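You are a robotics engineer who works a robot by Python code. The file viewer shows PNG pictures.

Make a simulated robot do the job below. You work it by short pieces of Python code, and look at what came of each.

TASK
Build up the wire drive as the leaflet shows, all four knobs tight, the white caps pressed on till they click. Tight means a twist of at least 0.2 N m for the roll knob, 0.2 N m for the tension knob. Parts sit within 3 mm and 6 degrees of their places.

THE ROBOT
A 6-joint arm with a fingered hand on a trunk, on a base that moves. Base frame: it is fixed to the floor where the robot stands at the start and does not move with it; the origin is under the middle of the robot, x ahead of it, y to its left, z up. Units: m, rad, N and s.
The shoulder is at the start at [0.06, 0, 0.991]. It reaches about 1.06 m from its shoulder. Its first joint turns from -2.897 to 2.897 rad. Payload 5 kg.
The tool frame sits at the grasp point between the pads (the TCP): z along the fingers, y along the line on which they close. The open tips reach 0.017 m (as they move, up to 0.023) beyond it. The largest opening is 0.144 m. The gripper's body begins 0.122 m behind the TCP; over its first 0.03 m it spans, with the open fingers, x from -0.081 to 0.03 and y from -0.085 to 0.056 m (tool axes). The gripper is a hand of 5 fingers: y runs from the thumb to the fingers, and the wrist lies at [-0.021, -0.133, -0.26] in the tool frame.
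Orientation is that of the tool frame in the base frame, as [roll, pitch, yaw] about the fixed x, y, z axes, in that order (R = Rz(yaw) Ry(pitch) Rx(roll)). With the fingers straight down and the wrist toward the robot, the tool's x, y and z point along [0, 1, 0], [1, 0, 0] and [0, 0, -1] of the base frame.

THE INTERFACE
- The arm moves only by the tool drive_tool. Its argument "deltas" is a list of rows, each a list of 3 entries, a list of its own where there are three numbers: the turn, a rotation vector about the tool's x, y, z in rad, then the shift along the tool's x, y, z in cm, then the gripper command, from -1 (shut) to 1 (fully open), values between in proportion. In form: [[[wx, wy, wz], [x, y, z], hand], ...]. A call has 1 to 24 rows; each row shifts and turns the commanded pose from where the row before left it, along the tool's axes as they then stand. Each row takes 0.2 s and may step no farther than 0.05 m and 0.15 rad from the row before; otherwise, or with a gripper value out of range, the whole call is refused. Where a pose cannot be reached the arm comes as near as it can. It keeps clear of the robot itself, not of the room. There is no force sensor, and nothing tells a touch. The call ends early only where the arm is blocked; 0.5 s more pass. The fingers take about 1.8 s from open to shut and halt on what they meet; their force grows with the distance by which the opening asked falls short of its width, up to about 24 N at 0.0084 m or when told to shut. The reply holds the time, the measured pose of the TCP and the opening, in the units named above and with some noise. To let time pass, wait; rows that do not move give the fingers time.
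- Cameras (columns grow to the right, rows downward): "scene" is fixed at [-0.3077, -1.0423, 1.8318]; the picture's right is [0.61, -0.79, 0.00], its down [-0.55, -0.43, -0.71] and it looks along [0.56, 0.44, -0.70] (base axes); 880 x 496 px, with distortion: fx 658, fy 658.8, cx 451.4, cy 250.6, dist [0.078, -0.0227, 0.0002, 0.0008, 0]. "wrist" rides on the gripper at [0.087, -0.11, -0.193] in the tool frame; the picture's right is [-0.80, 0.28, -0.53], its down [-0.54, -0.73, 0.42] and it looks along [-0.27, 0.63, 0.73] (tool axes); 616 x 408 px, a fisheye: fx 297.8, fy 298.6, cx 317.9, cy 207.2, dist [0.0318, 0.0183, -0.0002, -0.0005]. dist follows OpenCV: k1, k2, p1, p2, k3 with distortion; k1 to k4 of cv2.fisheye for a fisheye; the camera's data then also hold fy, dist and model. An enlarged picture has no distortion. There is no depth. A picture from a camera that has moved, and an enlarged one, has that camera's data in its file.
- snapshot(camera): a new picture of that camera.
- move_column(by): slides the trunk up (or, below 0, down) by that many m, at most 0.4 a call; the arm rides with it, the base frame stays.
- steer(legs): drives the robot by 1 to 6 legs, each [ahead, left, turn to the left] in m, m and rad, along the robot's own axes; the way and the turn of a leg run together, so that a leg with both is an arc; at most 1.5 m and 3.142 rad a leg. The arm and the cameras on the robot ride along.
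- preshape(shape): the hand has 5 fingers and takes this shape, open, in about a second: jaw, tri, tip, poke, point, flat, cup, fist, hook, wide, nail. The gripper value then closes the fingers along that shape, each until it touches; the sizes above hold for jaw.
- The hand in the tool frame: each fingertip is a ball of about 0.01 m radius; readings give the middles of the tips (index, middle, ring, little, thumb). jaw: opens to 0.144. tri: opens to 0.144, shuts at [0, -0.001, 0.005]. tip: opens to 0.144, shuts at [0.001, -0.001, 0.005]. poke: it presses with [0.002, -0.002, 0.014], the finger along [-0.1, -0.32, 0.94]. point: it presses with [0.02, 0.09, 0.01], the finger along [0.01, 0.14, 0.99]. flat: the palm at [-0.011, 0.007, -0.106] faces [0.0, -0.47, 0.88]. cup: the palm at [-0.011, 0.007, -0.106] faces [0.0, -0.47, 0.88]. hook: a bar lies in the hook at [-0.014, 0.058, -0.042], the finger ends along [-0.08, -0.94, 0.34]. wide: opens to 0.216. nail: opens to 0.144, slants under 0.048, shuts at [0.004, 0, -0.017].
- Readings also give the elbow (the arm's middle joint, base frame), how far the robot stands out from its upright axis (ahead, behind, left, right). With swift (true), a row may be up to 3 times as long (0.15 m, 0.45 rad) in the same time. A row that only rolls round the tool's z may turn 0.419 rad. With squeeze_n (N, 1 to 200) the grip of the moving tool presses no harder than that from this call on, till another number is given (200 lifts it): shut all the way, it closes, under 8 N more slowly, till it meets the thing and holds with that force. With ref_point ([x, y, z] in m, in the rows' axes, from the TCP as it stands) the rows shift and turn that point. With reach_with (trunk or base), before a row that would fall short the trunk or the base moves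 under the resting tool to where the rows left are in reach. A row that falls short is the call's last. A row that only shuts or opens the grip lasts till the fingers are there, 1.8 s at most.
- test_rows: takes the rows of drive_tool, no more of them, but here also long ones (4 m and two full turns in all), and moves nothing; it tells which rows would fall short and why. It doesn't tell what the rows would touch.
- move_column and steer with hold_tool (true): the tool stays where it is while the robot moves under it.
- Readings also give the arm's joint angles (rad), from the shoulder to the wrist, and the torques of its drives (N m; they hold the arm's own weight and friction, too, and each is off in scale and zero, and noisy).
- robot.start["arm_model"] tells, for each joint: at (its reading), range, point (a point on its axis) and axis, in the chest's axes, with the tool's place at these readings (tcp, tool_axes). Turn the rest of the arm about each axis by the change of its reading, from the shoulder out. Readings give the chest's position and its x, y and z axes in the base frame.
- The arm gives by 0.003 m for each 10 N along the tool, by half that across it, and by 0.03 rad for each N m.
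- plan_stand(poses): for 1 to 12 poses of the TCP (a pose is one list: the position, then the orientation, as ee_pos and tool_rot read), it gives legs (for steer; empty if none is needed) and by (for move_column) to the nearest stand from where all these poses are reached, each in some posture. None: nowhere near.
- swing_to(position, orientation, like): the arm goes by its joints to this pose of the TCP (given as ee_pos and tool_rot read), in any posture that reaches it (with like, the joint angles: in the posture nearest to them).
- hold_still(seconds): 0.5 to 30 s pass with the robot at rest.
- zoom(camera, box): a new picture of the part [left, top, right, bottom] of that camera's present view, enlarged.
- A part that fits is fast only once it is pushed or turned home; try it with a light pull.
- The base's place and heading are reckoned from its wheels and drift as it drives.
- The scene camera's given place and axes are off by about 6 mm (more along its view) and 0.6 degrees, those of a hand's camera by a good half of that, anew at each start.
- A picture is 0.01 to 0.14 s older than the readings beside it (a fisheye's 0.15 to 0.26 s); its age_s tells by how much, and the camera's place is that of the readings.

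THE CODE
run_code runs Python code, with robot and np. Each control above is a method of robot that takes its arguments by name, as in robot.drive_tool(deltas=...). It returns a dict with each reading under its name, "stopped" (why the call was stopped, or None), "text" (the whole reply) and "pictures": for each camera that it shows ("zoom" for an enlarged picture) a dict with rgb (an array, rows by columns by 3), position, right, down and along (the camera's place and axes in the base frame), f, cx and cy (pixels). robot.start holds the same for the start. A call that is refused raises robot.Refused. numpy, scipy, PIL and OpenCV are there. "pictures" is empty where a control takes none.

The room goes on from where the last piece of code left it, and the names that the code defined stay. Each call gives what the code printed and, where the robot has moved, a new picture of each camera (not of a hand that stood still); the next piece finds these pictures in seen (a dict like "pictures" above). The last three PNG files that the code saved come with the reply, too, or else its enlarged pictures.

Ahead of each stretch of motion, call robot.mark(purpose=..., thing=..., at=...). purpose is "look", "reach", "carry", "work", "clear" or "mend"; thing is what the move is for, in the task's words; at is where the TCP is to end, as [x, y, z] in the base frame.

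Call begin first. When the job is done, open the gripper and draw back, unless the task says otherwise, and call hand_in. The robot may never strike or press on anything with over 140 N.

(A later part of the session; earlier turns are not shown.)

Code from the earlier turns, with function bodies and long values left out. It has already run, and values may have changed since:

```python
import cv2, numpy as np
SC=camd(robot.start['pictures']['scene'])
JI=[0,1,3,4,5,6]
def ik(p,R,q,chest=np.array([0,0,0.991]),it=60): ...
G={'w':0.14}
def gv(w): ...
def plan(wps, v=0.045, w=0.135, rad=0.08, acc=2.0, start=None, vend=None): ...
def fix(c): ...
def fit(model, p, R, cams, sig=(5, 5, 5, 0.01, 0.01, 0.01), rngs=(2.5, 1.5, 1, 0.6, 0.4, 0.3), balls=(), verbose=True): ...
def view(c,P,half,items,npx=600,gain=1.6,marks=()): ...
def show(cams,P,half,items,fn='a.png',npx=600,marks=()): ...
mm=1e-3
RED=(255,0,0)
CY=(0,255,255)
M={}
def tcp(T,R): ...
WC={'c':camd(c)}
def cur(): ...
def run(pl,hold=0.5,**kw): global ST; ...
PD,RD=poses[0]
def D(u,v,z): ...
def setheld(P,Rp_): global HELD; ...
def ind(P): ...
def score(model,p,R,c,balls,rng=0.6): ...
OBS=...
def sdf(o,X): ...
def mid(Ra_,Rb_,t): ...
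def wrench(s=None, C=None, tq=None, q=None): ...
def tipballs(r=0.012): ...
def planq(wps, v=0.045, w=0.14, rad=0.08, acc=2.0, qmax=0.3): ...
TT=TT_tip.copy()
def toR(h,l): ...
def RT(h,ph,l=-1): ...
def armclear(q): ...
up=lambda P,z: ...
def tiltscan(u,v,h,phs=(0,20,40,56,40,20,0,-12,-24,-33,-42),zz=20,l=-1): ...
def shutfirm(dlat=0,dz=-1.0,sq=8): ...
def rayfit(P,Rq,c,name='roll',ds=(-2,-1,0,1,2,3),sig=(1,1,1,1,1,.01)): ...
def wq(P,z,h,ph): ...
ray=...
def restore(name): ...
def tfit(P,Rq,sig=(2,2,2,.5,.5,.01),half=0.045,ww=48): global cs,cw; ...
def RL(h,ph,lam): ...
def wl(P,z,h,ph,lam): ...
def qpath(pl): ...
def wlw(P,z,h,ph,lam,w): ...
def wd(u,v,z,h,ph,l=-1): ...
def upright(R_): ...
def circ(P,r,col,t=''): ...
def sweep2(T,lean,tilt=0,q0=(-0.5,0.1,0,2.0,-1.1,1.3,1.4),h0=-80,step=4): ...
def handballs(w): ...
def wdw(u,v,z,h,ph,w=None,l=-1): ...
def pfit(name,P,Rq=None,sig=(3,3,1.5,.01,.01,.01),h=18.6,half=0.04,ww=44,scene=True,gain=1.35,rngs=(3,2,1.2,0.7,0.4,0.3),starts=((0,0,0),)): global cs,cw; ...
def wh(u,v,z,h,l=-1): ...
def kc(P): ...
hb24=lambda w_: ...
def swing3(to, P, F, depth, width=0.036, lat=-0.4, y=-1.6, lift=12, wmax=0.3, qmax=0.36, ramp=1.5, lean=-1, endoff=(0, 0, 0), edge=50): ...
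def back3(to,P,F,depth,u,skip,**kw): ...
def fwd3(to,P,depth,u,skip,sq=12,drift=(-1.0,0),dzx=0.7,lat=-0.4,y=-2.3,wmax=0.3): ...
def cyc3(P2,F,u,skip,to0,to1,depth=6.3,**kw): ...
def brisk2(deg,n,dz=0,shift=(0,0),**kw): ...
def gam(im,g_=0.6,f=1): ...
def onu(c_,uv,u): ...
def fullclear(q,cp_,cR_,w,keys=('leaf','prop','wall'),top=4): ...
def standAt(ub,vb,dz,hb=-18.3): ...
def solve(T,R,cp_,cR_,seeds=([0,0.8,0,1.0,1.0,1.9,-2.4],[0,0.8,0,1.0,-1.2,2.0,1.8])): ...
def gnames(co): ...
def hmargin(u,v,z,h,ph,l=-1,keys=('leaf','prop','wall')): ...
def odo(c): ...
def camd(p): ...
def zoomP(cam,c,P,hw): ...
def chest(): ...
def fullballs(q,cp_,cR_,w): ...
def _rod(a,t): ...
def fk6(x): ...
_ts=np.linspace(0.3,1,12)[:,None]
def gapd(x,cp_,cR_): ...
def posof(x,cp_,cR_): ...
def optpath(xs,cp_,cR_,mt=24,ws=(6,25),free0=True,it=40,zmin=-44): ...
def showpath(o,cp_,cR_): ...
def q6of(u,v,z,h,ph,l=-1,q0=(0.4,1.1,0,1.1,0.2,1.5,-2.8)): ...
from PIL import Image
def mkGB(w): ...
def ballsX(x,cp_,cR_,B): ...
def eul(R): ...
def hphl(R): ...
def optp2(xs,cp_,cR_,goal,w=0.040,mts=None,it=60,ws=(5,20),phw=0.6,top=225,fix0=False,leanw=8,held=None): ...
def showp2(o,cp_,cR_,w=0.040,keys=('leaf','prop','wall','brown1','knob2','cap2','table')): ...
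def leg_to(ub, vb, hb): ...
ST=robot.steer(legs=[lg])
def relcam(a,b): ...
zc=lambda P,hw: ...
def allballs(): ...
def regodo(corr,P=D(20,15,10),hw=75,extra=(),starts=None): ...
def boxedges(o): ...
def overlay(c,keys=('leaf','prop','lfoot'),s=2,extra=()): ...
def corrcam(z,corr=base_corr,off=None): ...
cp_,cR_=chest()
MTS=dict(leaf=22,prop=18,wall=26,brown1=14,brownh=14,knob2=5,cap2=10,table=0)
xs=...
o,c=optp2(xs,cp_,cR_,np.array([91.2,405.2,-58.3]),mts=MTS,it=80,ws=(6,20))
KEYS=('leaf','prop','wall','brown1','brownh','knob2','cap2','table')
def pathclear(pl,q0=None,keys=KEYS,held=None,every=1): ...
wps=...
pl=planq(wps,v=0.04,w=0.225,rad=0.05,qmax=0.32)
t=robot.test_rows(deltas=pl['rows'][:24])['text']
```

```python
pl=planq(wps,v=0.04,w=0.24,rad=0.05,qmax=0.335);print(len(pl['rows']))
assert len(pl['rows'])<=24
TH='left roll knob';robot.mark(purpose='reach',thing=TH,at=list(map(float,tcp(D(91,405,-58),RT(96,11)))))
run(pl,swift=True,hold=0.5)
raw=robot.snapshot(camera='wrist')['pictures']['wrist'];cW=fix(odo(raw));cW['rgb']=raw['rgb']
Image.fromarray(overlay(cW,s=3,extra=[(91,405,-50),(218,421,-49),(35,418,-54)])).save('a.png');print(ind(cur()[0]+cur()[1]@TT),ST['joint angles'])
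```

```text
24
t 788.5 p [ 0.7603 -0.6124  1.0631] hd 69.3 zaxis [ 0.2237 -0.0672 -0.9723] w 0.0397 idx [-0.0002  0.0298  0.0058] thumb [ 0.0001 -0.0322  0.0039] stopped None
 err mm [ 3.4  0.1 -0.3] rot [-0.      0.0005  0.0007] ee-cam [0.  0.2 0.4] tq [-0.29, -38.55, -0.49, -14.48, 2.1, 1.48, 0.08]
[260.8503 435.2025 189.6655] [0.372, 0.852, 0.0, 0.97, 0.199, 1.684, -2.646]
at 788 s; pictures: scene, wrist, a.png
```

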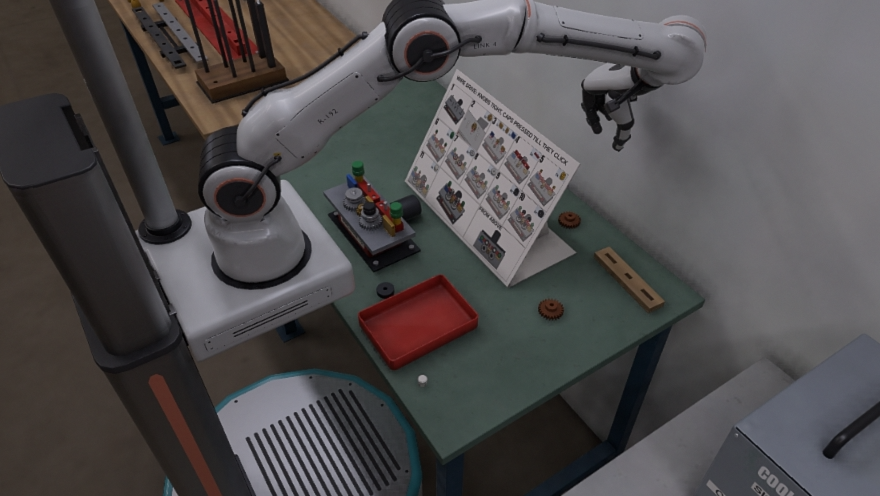

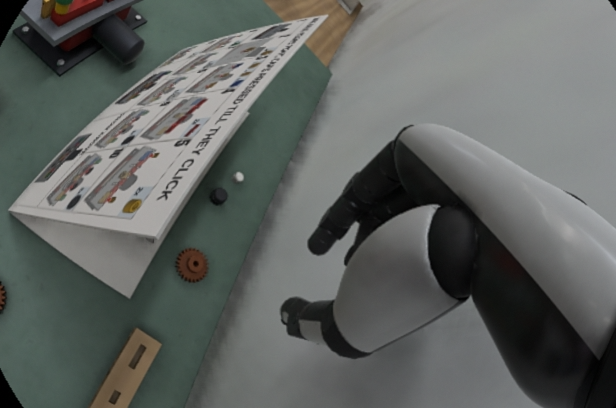

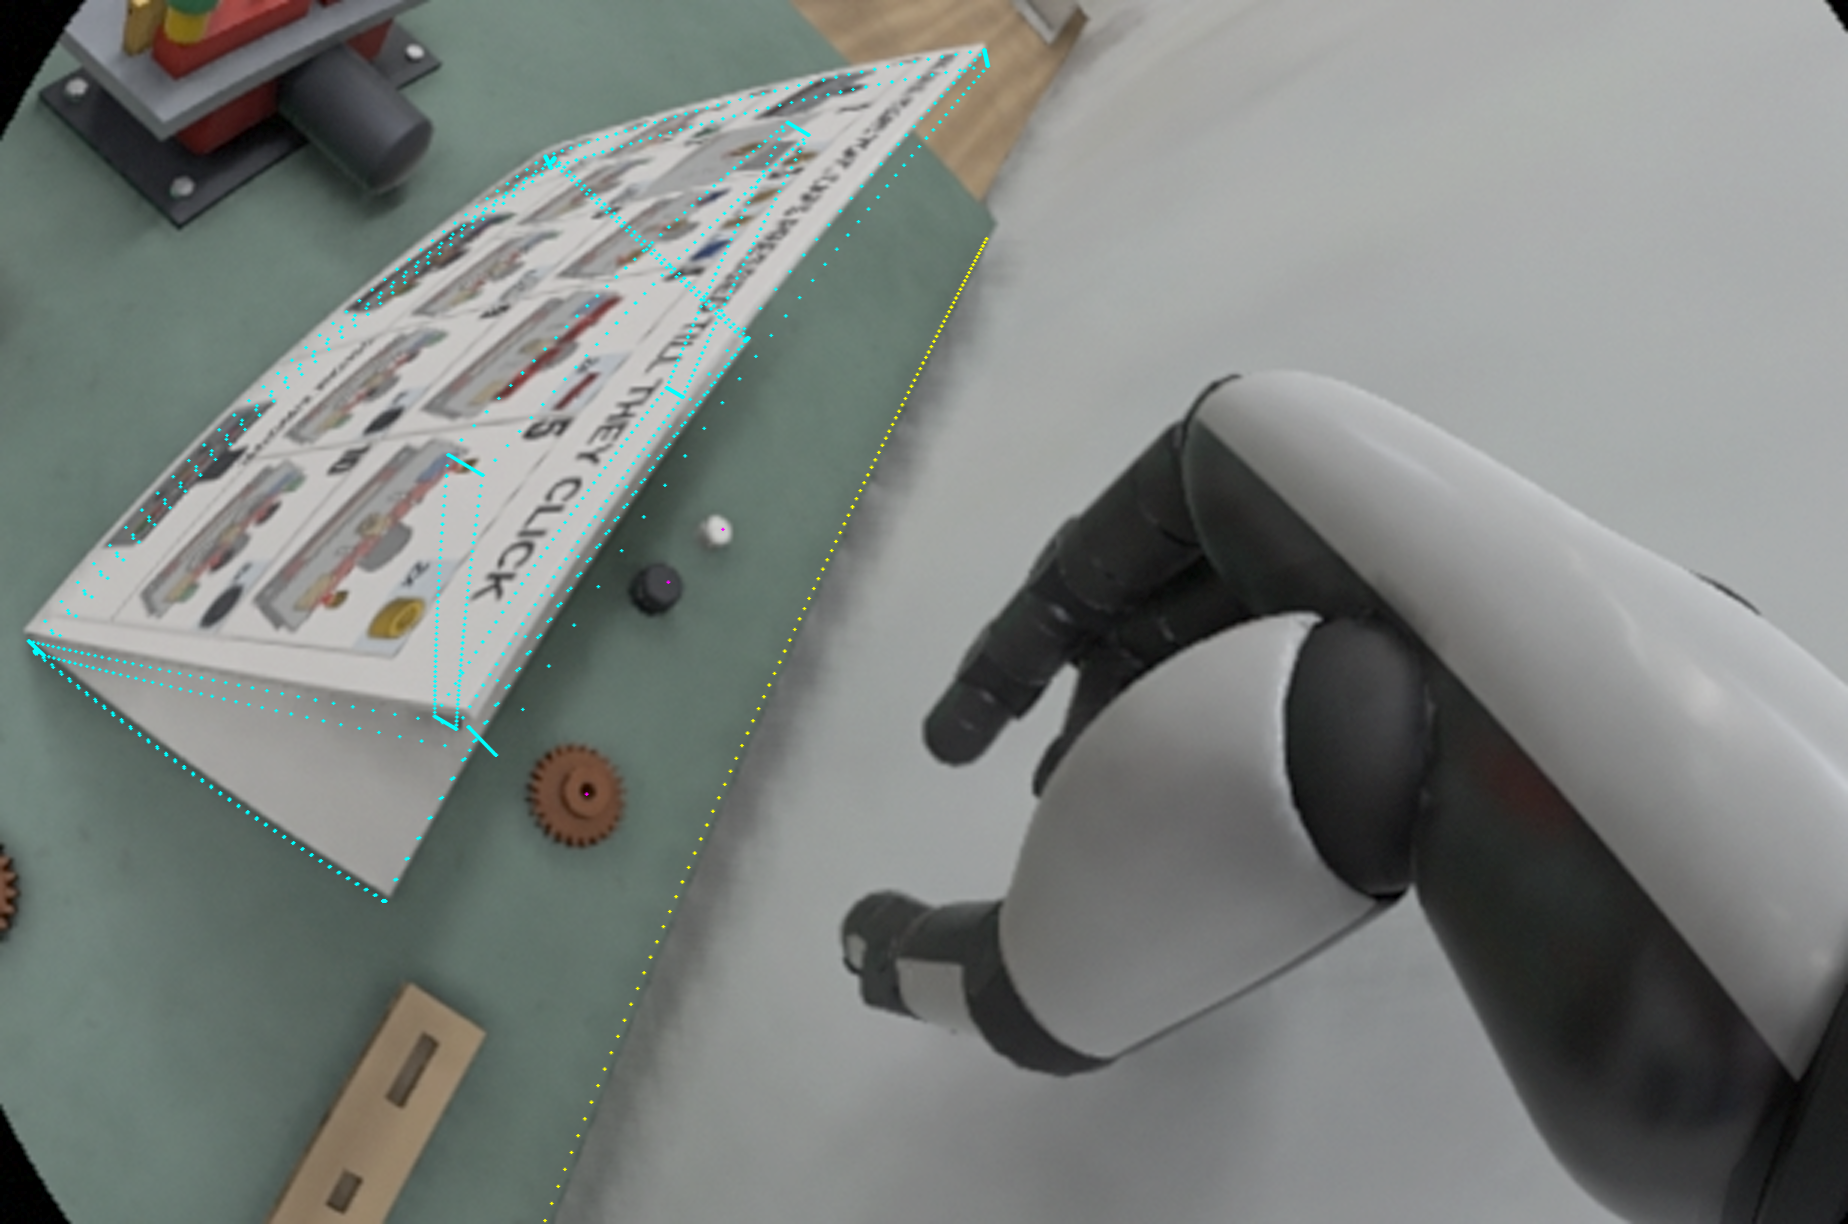

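```python
wps=[wdw(264,438,110,78,14,l=3),wdw(254,443,35,85,15,l=6),wdw(232,448,-8,89,16.5,l=8)]
pl=planq(wps,v=0.025,w=0.1,rad=0.03);print(len(pl['rows']));q=pathclear(pl,every=2)
t=robot.test_rows(deltas=pl['rows'][:24])['text'];print(t[:100]);assert 'would fall short' not in t.split('\n')[0]
run(pl,hold=0);wrench()
raw=robot.snapshot(camera='wrist')['pictures']['wrist'];cW=fix(odo(raw));cW['rgb']=raw['rgb']
Image.fromarray(overlay(cW,s=3,extra=[(91,405,-50),(218,421,-49),(35,418,-54)])).save('a.png');print(ind(cur()[0]+cur()[1]@TT),ST['joint angles'])
```

```text
11
0 [261. 435. 184.] [70. 14. -1.] [ 0.37  0.86  0.97  0.2   1.68 -2.66] dq0.01  wal:28lit
2 [263. 437. 144.] [74. 14.  1.] [ 0.36  0.91  0.97  0.18  1.65 -2.73] dq0.04  wal:29lit
4 [262. 439.  99.] [79. 14.  3.] [ 0.35  0.97  0.96  0.16  1.62 -2.8 ] dq0.03  wal:28p4
6 [256. 442.  55.] [83. 15.  5.] [ 0.33  1.03  0.96  0.17  1.56 -2.85] dq0.03  wal:27p4
8 [242. 446.  12.] [87. 16.  7.] [ 0.3   1.08  0.97  0.19  1.47 -2.9 ] dq0.05  lef:32sta wal:27p4
10 [232. 448.  -8.] [89. 17.  8.] [ 0.28  1.1   0.99  0.21  1.42 -2.92] dq0.01  lef:26sta wal:27p4 br1:35ina brh:29idx
every row is in reach
fingertips at the last pose, as now bent (base frame): [[0.781, -0.558, 0.854]
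t 791.1 p [ 0.7789 -0.587   0.8644] hd 86.6 zaxis [ 0.2805 -0.1446 -0.9489] w 0.0397 idx [-0.0002  0.0298  0.0058] thumb [ 0.0001 -0.0322  0.0039] stopped None
 err mm [-1.7  0.7 -0.8] rot [ 0.     -0.0021 -0.002 ] ee-cam [-0.8  0.9 -0.1] tq [-0.13, -40.29, -0.8, -13.13, 1.59, 1.38, 0.0]
F uvz [ 0.1 -0.3 -0.1] twist -0.03 +- 0.05 res [ 0.1 -1.6  1.6  0.3 -0.4 -0.1]
[231.8384 446.1629  -8.8136] [0.281, 1.094, 0.0, 1.002, 0.22, 1.414, -2.916]
at 791 s; pictures: scene, wrist, a.png
```

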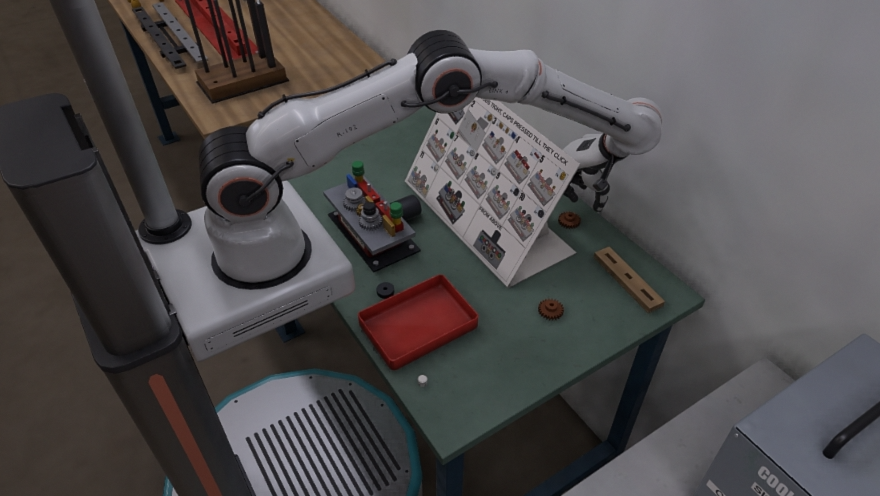

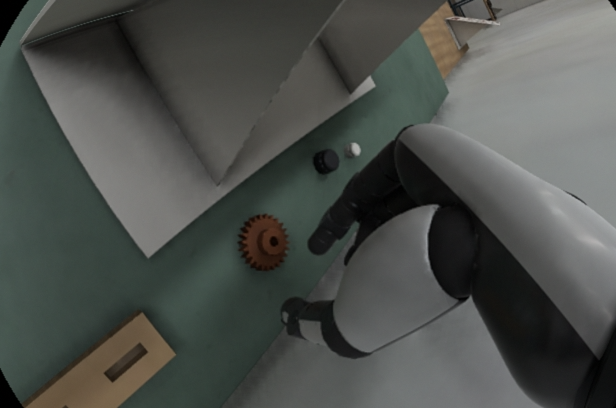

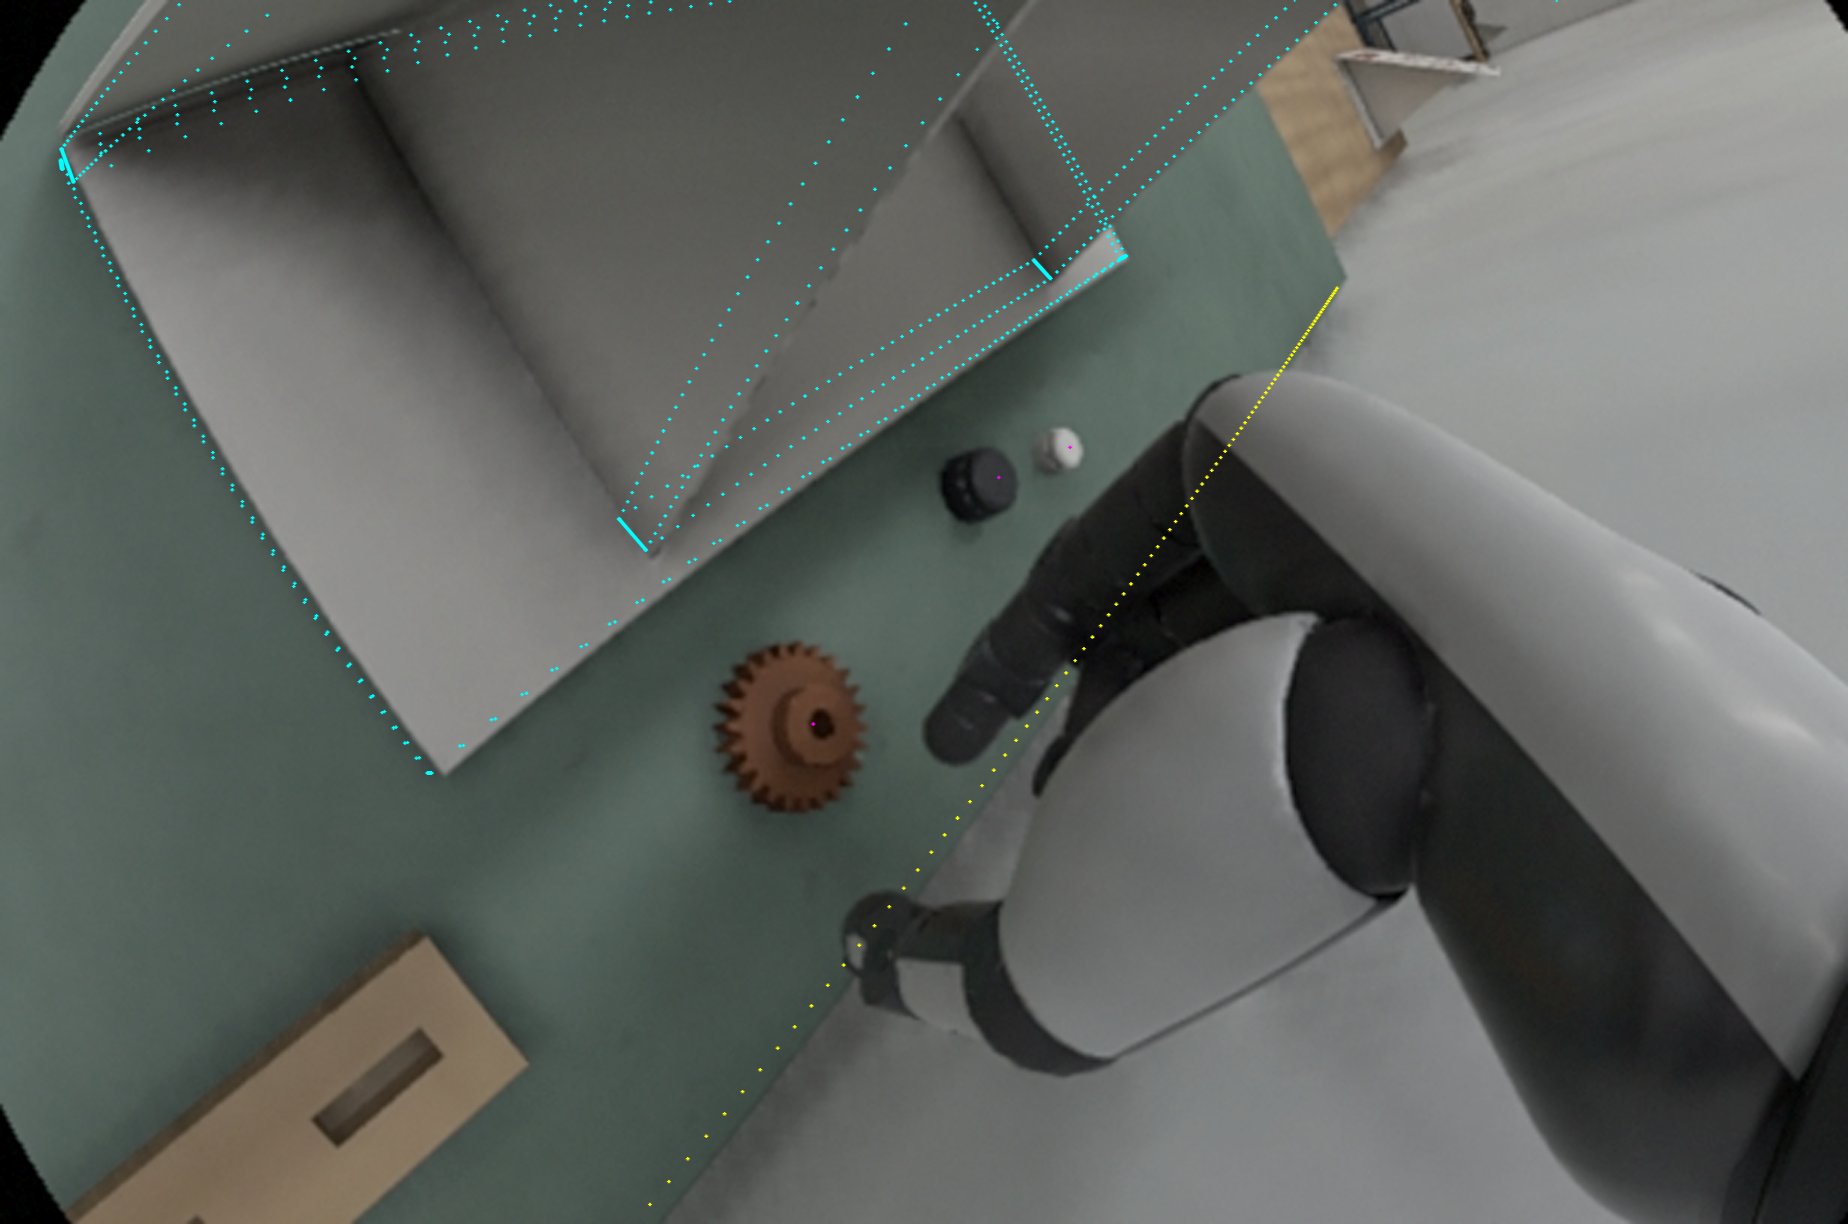

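```python
def toplane(c,px,ax,val):
    d=RD.T@ray(c,np.array([px],float))[0];o=ind(c['position']);t=(val-o[ax])/d[ax];return o+t*d
P3=lambda x,y:((x+.5)/3-.5,(y+.5)/3-.5)
print('cam',ind(cW['position']))
print('gusset foot',toplane(cW,P3(655,558),2,-66),'front',toplane(cW,P3(352,62),2,-66))
for q_ in [(655,558),(740,415),(830,280),(920,150),(1033,0)]: print(toplane(cW,P3(*q_),0,220).round(1))
print('left foot',toplane(cW,P3(1058,282),2,-66))
for q_ in [(1058,282),(1200,150),(1340,8)]: print(toplane(cW,P3(*q_),0,-33).round(1))
print('table edge',[toplane(cW,P3(*q_),2,-69.3).round(0) for q_ in [(1345,280),(920,888),(670,1215)]],'foot corner',toplane(cW,P3(445,775),2,-66).round(0))
cw=fix(zoomP('wrist',fix(WC['c']),D(70,408,-58),40))
K2,_=fit(M['black'],D(91,405,-69.3+18.6),RD,[cw],sig=(4,4,.2,.01,.01,.01),rngs=(4,2.5,1.5,1,0.6));print(ind(K2))
C2,_=fit(M['cap'],D(35,418,-69.3+15.1),RD,[cw],sig=(4,4,.2,.01,.01,.01),rngs=(4,2.5,1.5,1,0.6));print(ind(C2))
show([cw],D(70,408,-58),0.055,[(M['black'],K2,RD,CY),(M['cap'],C2,RD,RED)],fn='b.png',npx=800)
sz=fix(zoomP('scene',fix(SC),D(300,380,150),110));Image.fromarray(view(sz,D(300,380,130),0.2,[],1000)).save('c.png')
```

```text
cam [344.6669 335.9751 165.9611]
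gusset foot [220.911  356.7864 -66.    ] front [222.1622 180.8783 -66.    ]
[220.  356.9 -67.7]
[220.  335.6   3.1]
[220.  322.7  48.1]
[220.  313.   80.3]
[220.  303.9 110.7]
left foot [-40.0596 356.8454 -66.    ]
[-33.  356.5 -61.7]
[-33.  331.4  32.1]
[-33.  304.9 111.3]
table edge [array([-540.,  498.,  -69.]), array([209., 501., -69.]), array([346., 503., -69.])] foot corner [306. 367. -66.]
fit [ 0.786  -0.4414  0.8184] d mm [1.5  0.55 0.11] deg [ 0. -0. -0.] inl [0.56]
[ 90.0092 406.2522 -50.5942]
fit [ 0.816  -0.3919  0.8149] d mm [1.66 0.96 0.03] deg [ 0. -0. -0.] inl [0.75]
[ 33.5706 419.2731 -54.1727]
at 791 s; pictures: b.png, c.png
```

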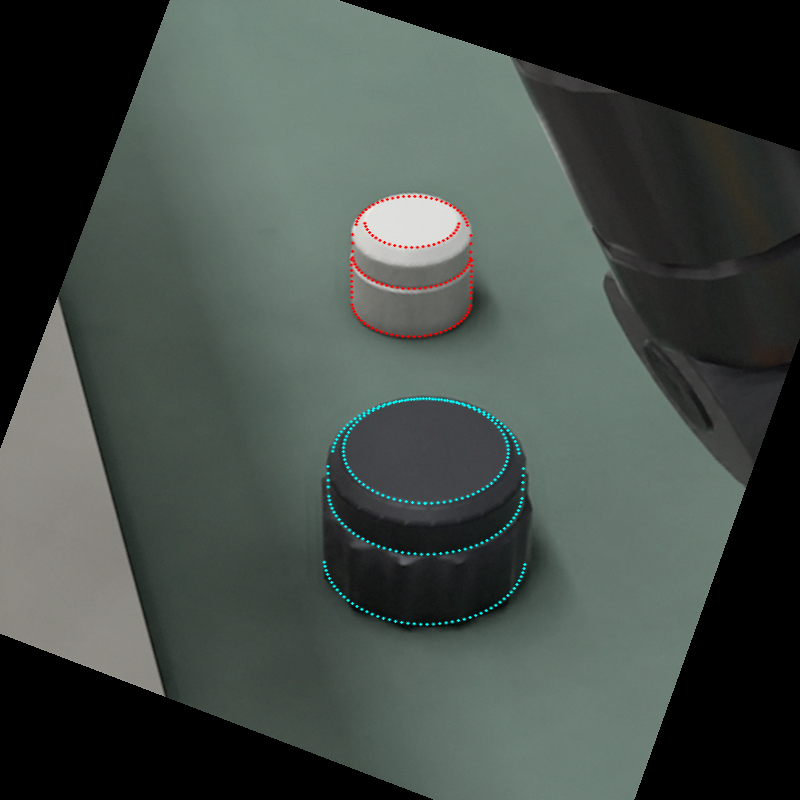

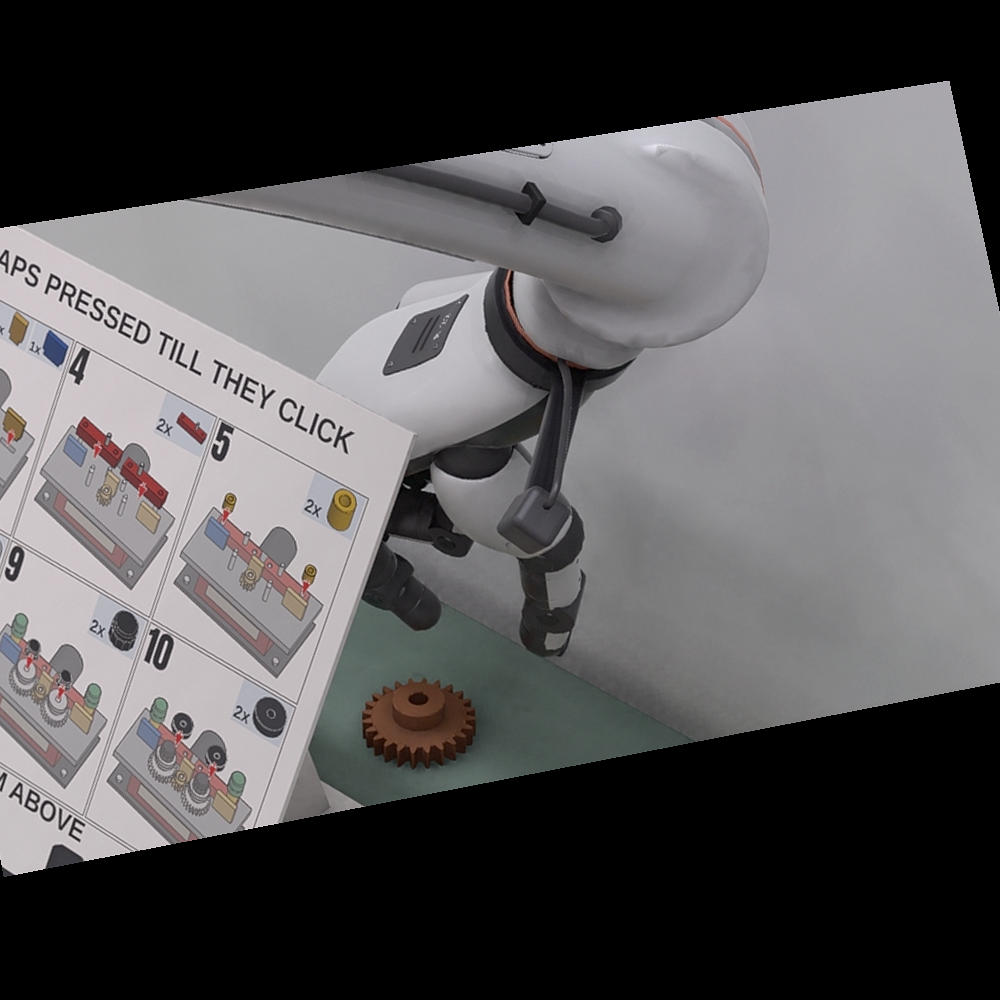

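```python
OBS['knob2']=('c',90.3,406,14,-69.3,-50.5);OBS['cap2']=('c',34,419,9,-69.3,-54.2);OBS['brown1']=('c',216,423,26,-69.3,-59);OBS['brownh']=('c',216,423,12,-69.3,-49)
wps=[wdw(207,455,-34,92,18,l=8),wdw(160,455,-43,91,18,l=4),wdw(112,450,-44,89,17,l=0),wdw(86,432,-45,92,15,l=-1)]
pl=planq(wps,v=0.016,w=0.06,rad=0.02);print(len(pl['rows']));q=pathclear(pl,every=1)
t=robot.test_rows(deltas=pl['rows'][:24])['text'];print(t[:100])
```

```text
13
0 [229. 447. -11.] [89. 17.  8.] [ 0.28  1.1   1.    0.22  1.41 -2.92] dq0.01  lef:25sta wal:29p4 br1:32ina brh:25idx
1 [222. 450. -19.] [90. 17.  8.] [ 0.27  1.11  0.99  0.23  1.4  -2.94] dq0.02  lef:29sta wal:27p4 br1:25ina brh:21idx tae:35ina
2 [211. 453. -28.] [91. 18.  8.] [ 0.26  1.13  0.98  0.24  1.39 -2.95] dq0.02  lef:27cam wal:26p4 br1:19idx brh:22idx tae:25ina
3 [198. 455. -35.] [92. 18.  7.] [ 0.24  1.15  0.98  0.26  1.39 -2.96] dq0.02  lef:23cam wal:24p4 br1:22idx brh:25thu tae:19ina
4 [184. 455. -38.] [92. 18.  6.] [ 0.23  1.16  0.97  0.28  1.4  -2.96] dq0.02  lef:19cam wal:22p4 br1:19thu brh:23thu tae:16ina
5 [169. 455. -41.] [91. 18.  5.] [ 0.22  1.17  0.97  0.29  1.4  -2.95] dq0.02  lef:18cam wal:22p4 br1:19thu brh:25thu kn2:33idx tae:14ina
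6 [155. 454. -43.] [91. 18.  4.] [ 0.2   1.17  0.97  0.31  1.4  -2.95] dq0.02  lef:19cam wal:21p4 br1:22thu brh:30thu kn2:25idx tae:13ina
7 [140. 453. -43.] [90. 18.  2.] [ 0.19  1.17  0.97  0.33  1.41 -2.94] dq0.02  lef:20cam wal:21p4 br1:30thu brh:38thu kn2:17idx tae:13ina
8 [125. 451. -44.] [90. 17.  1.] [ 0.17  1.17  0.98  0.35  1.41 -2.92] dq0.02  lef:21cam wal:21p4 br1:39thu kn2:13idx tae:13ina
9 [111. 447. -44.] [89. 17. -0.] [ 0.16  1.17  0.99  0.36  1.41 -2.92] dq0.01  lef:21cam wal:21wri kn2:10idx ca2:32idx tae:14ina
10 [ 98. 440. -45.] [91. 16. -1.] [ 0.14  1.17  0.99  0.35  1.43 -2.92] dq0.02  lef:20cam prp:39cam wal:20wri kn2:9idx ca2:19ina tae:13ina
11 [ 89. 434. -45.] [92. 15. -1.] [ 0.13  1.17  1.    0.34  1.44 -2.92] dq0.01  lef:19cam prp:35cam wal:20wri kn2:11idx ca2:10ina tae:13ina
12 [ 86. 432. -45.] [92. 15. -1.] [ 0.13  1.17  1.    0.33  1.45 -2.92] dq0.00  lef:19cam prp:34cam wal:20wri kn2:12idx ca2:8idx tae:13ina
every row is in reach
fingertips at the last pose, as now bent (base frame): [[0.81, -0.415, 0.822],
at 791 s; pictures: scene, wrist
```

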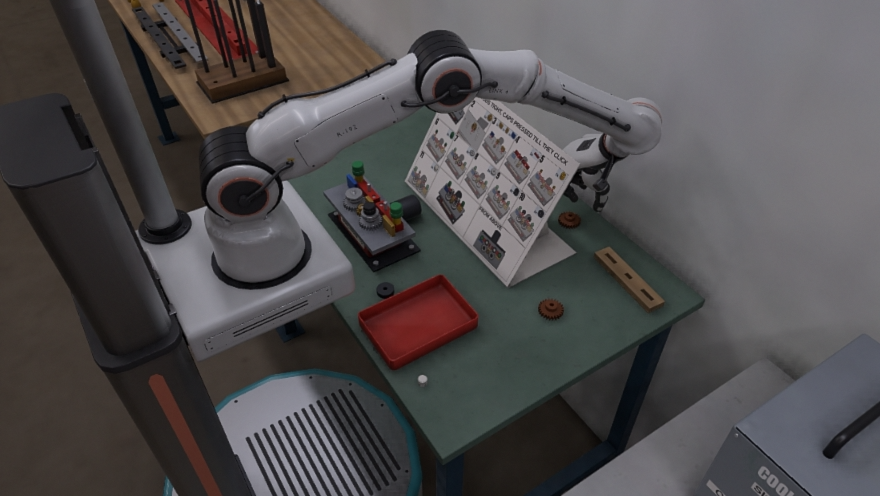

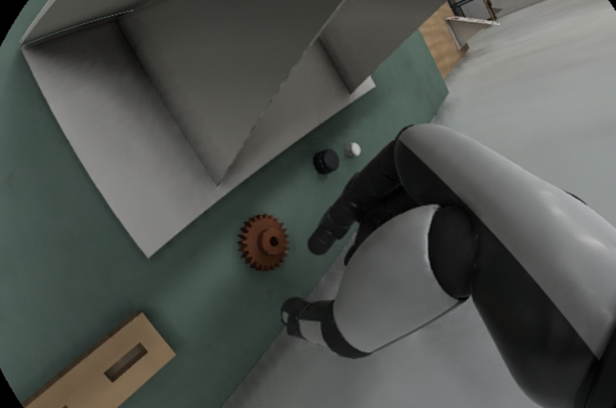

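```python
wps=[wdw(207,455,-33,91.5,18,l=8),wdw(160,455,-42,90.5,18,l=4),wdw(112,449,-42,89,17,l=0),wdw(89,428,-43,92,14.5,l=-1)]
pl=planq(wps,v=0.016,w=0.06,rad=0.02);q=pathclear(pl,every=3);WIN=wps
run(pl,hold=0.5);wrench();print(ind(cur()[0]+cur()[1]@TT),ST['joint angles'])
K2,_=pfit('black',K2,RD,sig=(3,3,.5,.01,.01,.01),scene=False,half=0.05,ww=60);print(ind(K2))
```

```text
0 [229. 447. -12.] [89. 17.  8.] [ 0.28  1.1   1.    0.22  1.41 -2.92] dq0.01  lef:25sta wal:29p4 br1:32ina brh:25idx
3 [194. 455. -35.] [91. 18.  7.] [ 0.24  1.15  0.98  0.27  1.38 -2.95] dq0.02  lef:20cam wal:23p4 br1:22thu brh:24thu tae:19ina
6 [146. 453. -42.] [90. 18.  3.] [ 0.19  1.17  0.98  0.33  1.4  -2.94] dq0.02  lef:18cam wal:21p4 br1:27thu brh:35thu kn2:20idx tae:14ina
9 [101. 439. -42.] [90. 16. -0.] [ 0.15  1.16  1.    0.34  1.43 -2.92] dq0.02  lef:17cam wal:22wri kn2:7idx ca2:22ina tae:15ina
11 [ 89. 428. -43.] [92. 14. -1.] [ 0.13  1.16  1.02  0.32  1.45 -2.92] dq0.01  lef:15cam prp:34cam wal:22wri kn2:9idx ca2:11idx tae:15ina
t 794.4 p [ 0.8043 -0.4456  0.8297] hd 92.5 zaxis [ 0.2474  0.0282 -0.9685] w 0.0397 idx [-0.0002  0.0298  0.0058] thumb [ 0.0001 -0.0322  0.0039] stopped None
 err mm [-2.1  0.7 -1.1] rot [0.001  0.0022 0.004 ] ee-cam [ 0.2 -1.1 -0.6] tq [-0.11, -39.42, -0.51, -12.79, 1.67, 1.85, 0.06]
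F uvz [-0.1  0.  -0.1] twist 0.00 +- 0.05 res [-0.6 -0.7 -0.3 -0.5 -0.2  0.4]
[ 88.9746 425.7285 -44.1211] [0.131, 1.159, 0.0, 1.016, 0.323, 1.457, -2.923]
[172] [ 0.7848 -0.4436  0.8185] rel [19.94  3.75 -6.34] axis [ 0.001 -0.003  1.   ]
tip heights [24.7, 25.5] in hand [21.6   2.63  6.06] [-0.2496  0.0152 -0.9682]
[ 92.542  405.7728 -50.5034]
at 794 s; pictures: scene, wrist, a.png
```

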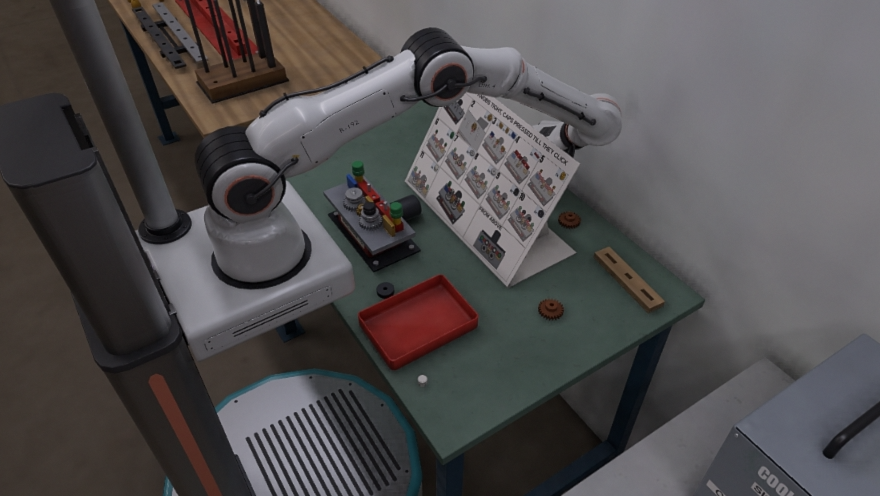

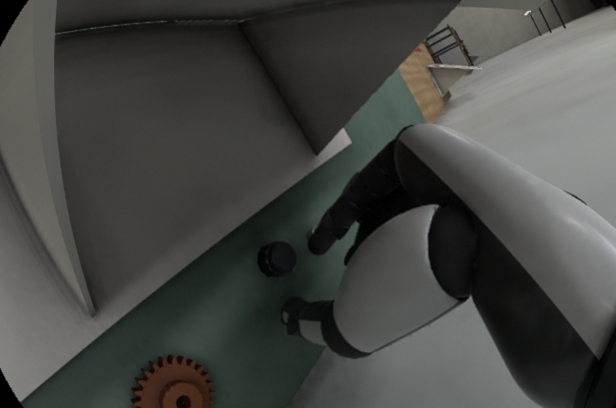

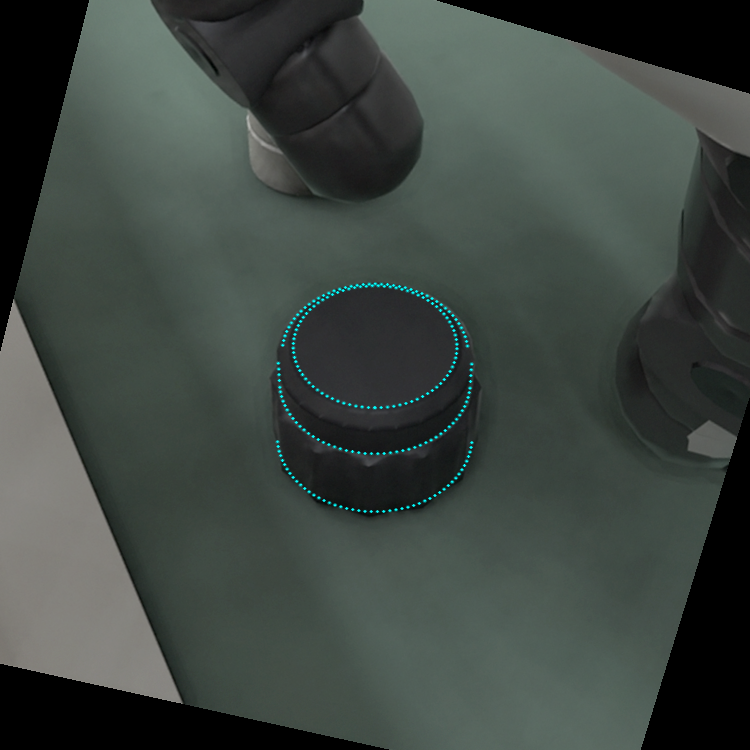

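```python
for s_ in (-2,0,2,4):
    d_=(K2-cw['position']);d_/=np.linalg.norm(d_)
    P_,_=fit(M['black'],K2-d_*s_*mm,RD,[cw],sig=(3,3,3,.01,.01,.01),rngs=(1,0.6,0.4,0.3),balls=tipballs(),verbose=False);print(ind(P_).round(1),round(score(M['black'],P_,RD,cw,tipballs())))
K2=K2-d_*2.0*mm;print(ind(K2))
R1=RT(96,11);e=np.r_[R1[:2,1],0];e/=np.linalg.norm(e);la=np.array([-e[1],e[0],0])
T1=K2-(la*(-0.7+1.5)+e*(-1.8)+np.array([0,0,5.5]))*mm;print(ind(T1))
Rm=mid(cur()[1],R1,0.5);T0=cur()[0]+cur()[1]@TT;Tm=(T0+T1)/2-e*0.0008+[0,0,0.001]
pl=plan([(tcp(Tm,Rm),Rm,None),(tcp(T1,R1),R1,0.038)],v=0.008,w=0.05,rad=0.006,acc=1);q=pathclear(pl)
```

```text
[ 93.  405.6 -49.8] 170
[ 93.3 405.5 -49.5] 172
[ 94.3 405.  -48. ] 172
[ 94.9 404.7 -47.3] 170
[ 93.7631 405.2332 -49.0142]
[ 91.8055 405.2292 -54.5185]
0 [ 90. 422. -46.] [93. 14. -1.] [ 0.13  1.16  1.02  0.31  1.47 -2.93] dq0.02  lef:15cam prp:33cam wal:23wri kn2:5idx ca2:13idx tae:13ina
1 [ 91. 415. -49.] [94. 13. -1.] [ 0.13  1.17  1.01  0.27  1.5  -2.94] dq0.03  lef:15cam prp:32idx wal:22wri kn2:2idx ca2:16idx tae:9ina
2 [ 92. 409. -53.] [95. 12. -1.] [ 0.13  1.17  1.    0.25  1.52 -2.94] dq0.03  lef:15cam prp:26idx wal:21wri kn2:3idx ca2:19idx tae:6ina
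3 [ 92. 405. -55.] [96. 11. -1.] [ 0.12  1.18  1.    0.23  1.53 -2.95] dq0.01  lef:16cam prp:23idx wal:21wri kn2:4idx ca2:22idx tae:4ina
at 794 s; pictures: none, as the robot has not moved
```

```python
OBS['knob2']=('c',93.7,405.2,14,-69.3,-49.5)
T1=K2-(la*(-0.7+0.5)+e*(-1.8)+np.array([0,0,6.0]))*mm;Tm=(T0+T1)/2+[0,0,0.001]
pl=plan([(tcp(Tm,Rm),Rm,None),(tcp(T1,R1),R1,None)],v=0.008,w=0.05,rad=0.006,acc=1);q=pathclear(pl)
run(pl,hold=0.5);wrench();print(ind(cur()[0]+cur()[1]@TT),ST['joint angles'])
K2,_=pfit('black',K2,RD,sig=(2,2,1,.01,.01,.01),scene=False,half=0.045,ww=55);print(ind(K2))
```

```text
0 [ 89. 423. -45.] [93. 14. -1.] [ 0.13  1.16  1.02  0.31  1.47 -2.93] dq0.01  lef:14cam prp:33cam wal:23wri kn2:9idx ca2:11idx tae:13ina
1 [ 90. 417. -48.] [94. 13. -1.] [ 0.13  1.16  1.02  0.29  1.48 -2.93] dq0.02  lef:14cam prp:33cam wal:23wri kn2:7idx ca2:13idx tae:11ina
2 [ 91. 412. -50.] [95. 12. -1.] [ 0.13  1.17  1.01  0.27  1.5  -2.94] dq0.02  lef:15cam prp:29idx wal:23wri kn2:7idx ca2:16idx tae:8ina
3 [ 92. 407. -53.] [96. 11. -1.] [ 0.13  1.17  1.01  0.24  1.52 -2.95] dq0.02  lef:15cam prp:24idx wal:22wri kn2:5thu ca2:20idx tae:5ina
4 [ 92. 404. -55.] [96. 11. -1.] [ 0.13  1.18  1.    0.23  1.53 -2.95] dq0.01  lef:15cam prp:21idx wal:22wri kn2:4thu ca2:22idx tae:3ina
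t 796.1 p [ 0.7829 -0.4398  0.8189] hd 96.0 zaxis [ 0.1903  0.0343 -0.9811] w 0.0427 idx [-0.0002  0.0298  0.0058] thumb [-0.0003 -0.0324  0.0042] stopped None
 err mm [-0.3  2.2  0.1] rot [-0.0025 -0.0023 -0.0026] ee-cam [ 0.9 -0.2  0.7] tq [0.3, -39.15, -0.45, -12.64, 1.63, 1.98, -0.03]
F uvz [-0.4 -0.  -1.1] twist -0.07 +- 0.05 res [ 0.6  0.6  0.3  0.5  0.2 -0.4]
[ 90.1972 403.3914 -54.9514] [0.122, 1.173, 0.0, 1.009, 0.243, 1.517, -2.941]
[172] [ 0.7834 -0.4437  0.8201] rel [ 0.1  -3.06  6.02] axis [ 0.001 -0.003  1.   ]
tip heights [12.1, 13.0] in hand [-0.37 -3.97 -1.17] [-0.194   0.0114 -0.9809]
[ 93.0113 404.548  -48.9234]
at 796 s; pictures: scene, wrist, a.png
```

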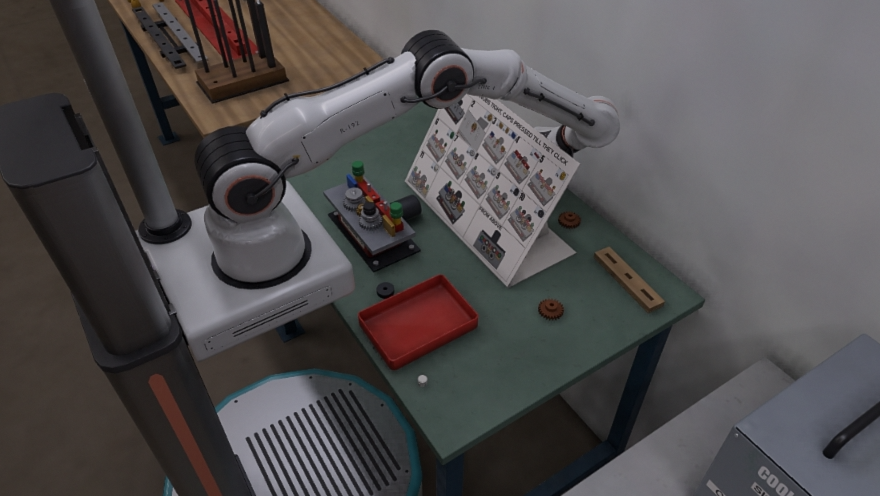

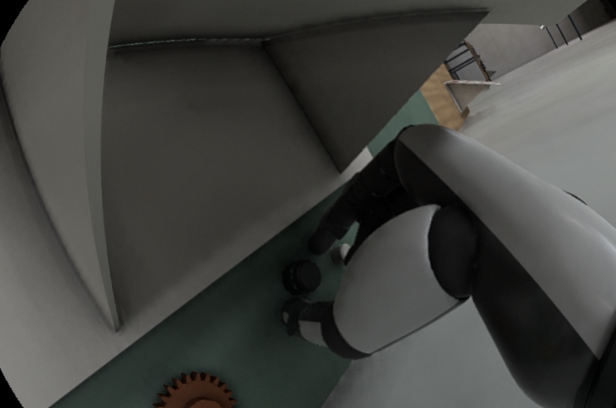

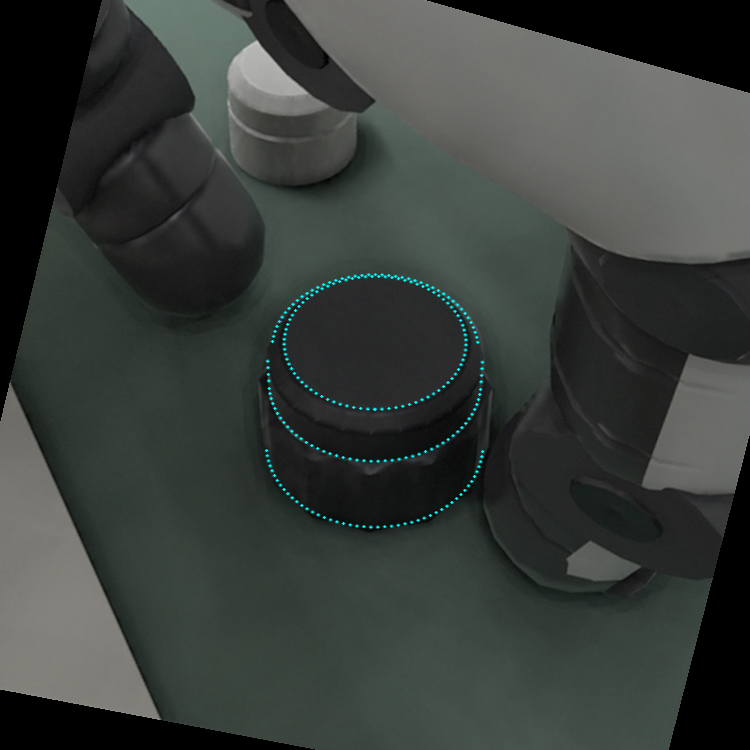

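```python
p,R=cur();e=np.r_[R[:2,1],0];e/=np.linalg.norm(e);la=np.array([-e[1],e[0],0]);d=(la*0.7-e*1.1+np.array([0,0,-2.3]))*mm
run(dict(rows=[[[0,0,0],(100*R.T@d).tolist(),gv(G['w'])],[[0,0,0],[0,0,0],-1],[[0,0,0],[0,0,0],-1]],P=[p+d],R=[R],w=0),hold=0,squeeze_n=10)
wrench();K2,RK=pfit('black',K2,RD,sig=(2,2,1,2,2,.01),scene=False,half=0.04,ww=50);print(ind(K2));setheld(K2,RK)
```

```text
t 798.2 p [ 0.7834 -0.4439  0.8174] hd 95.9 zaxis [ 0.1944  0.0288 -0.9805] w 0.0176 idx [0.0016 0.0171 0.0058] thumb [-0.0014 -0.0234  0.0039] stopped None
 err mm [ 1.1 -2.9  0.8] rot [-0.0052 -0.0041 -0.002 ] ee-cam [-0.1  0.2  0.3] tq [-1.47, -34.7, -0.51, -10.53, 1.44, 1.93, 0.01]
F uvz [2.  0.8 4.8] twist -0.06 +- 0.05 res [ 0.2  0.9 -0.6  0.1  0.2 -0.1]
[131] [ 0.7839 -0.4483  0.8196] rel [ 0.29 -3.46  6.99] axis [ 0.012 -0.004  1.   ]
tip heights [10.5, 12.8] in hand [-0.4  -4.4  -2.14] [-0.2078  0.0036 -0.9782]
[ 97.2048 406.3606 -49.4223]
at 798 s; pictures: scene, wrist, a.png
```

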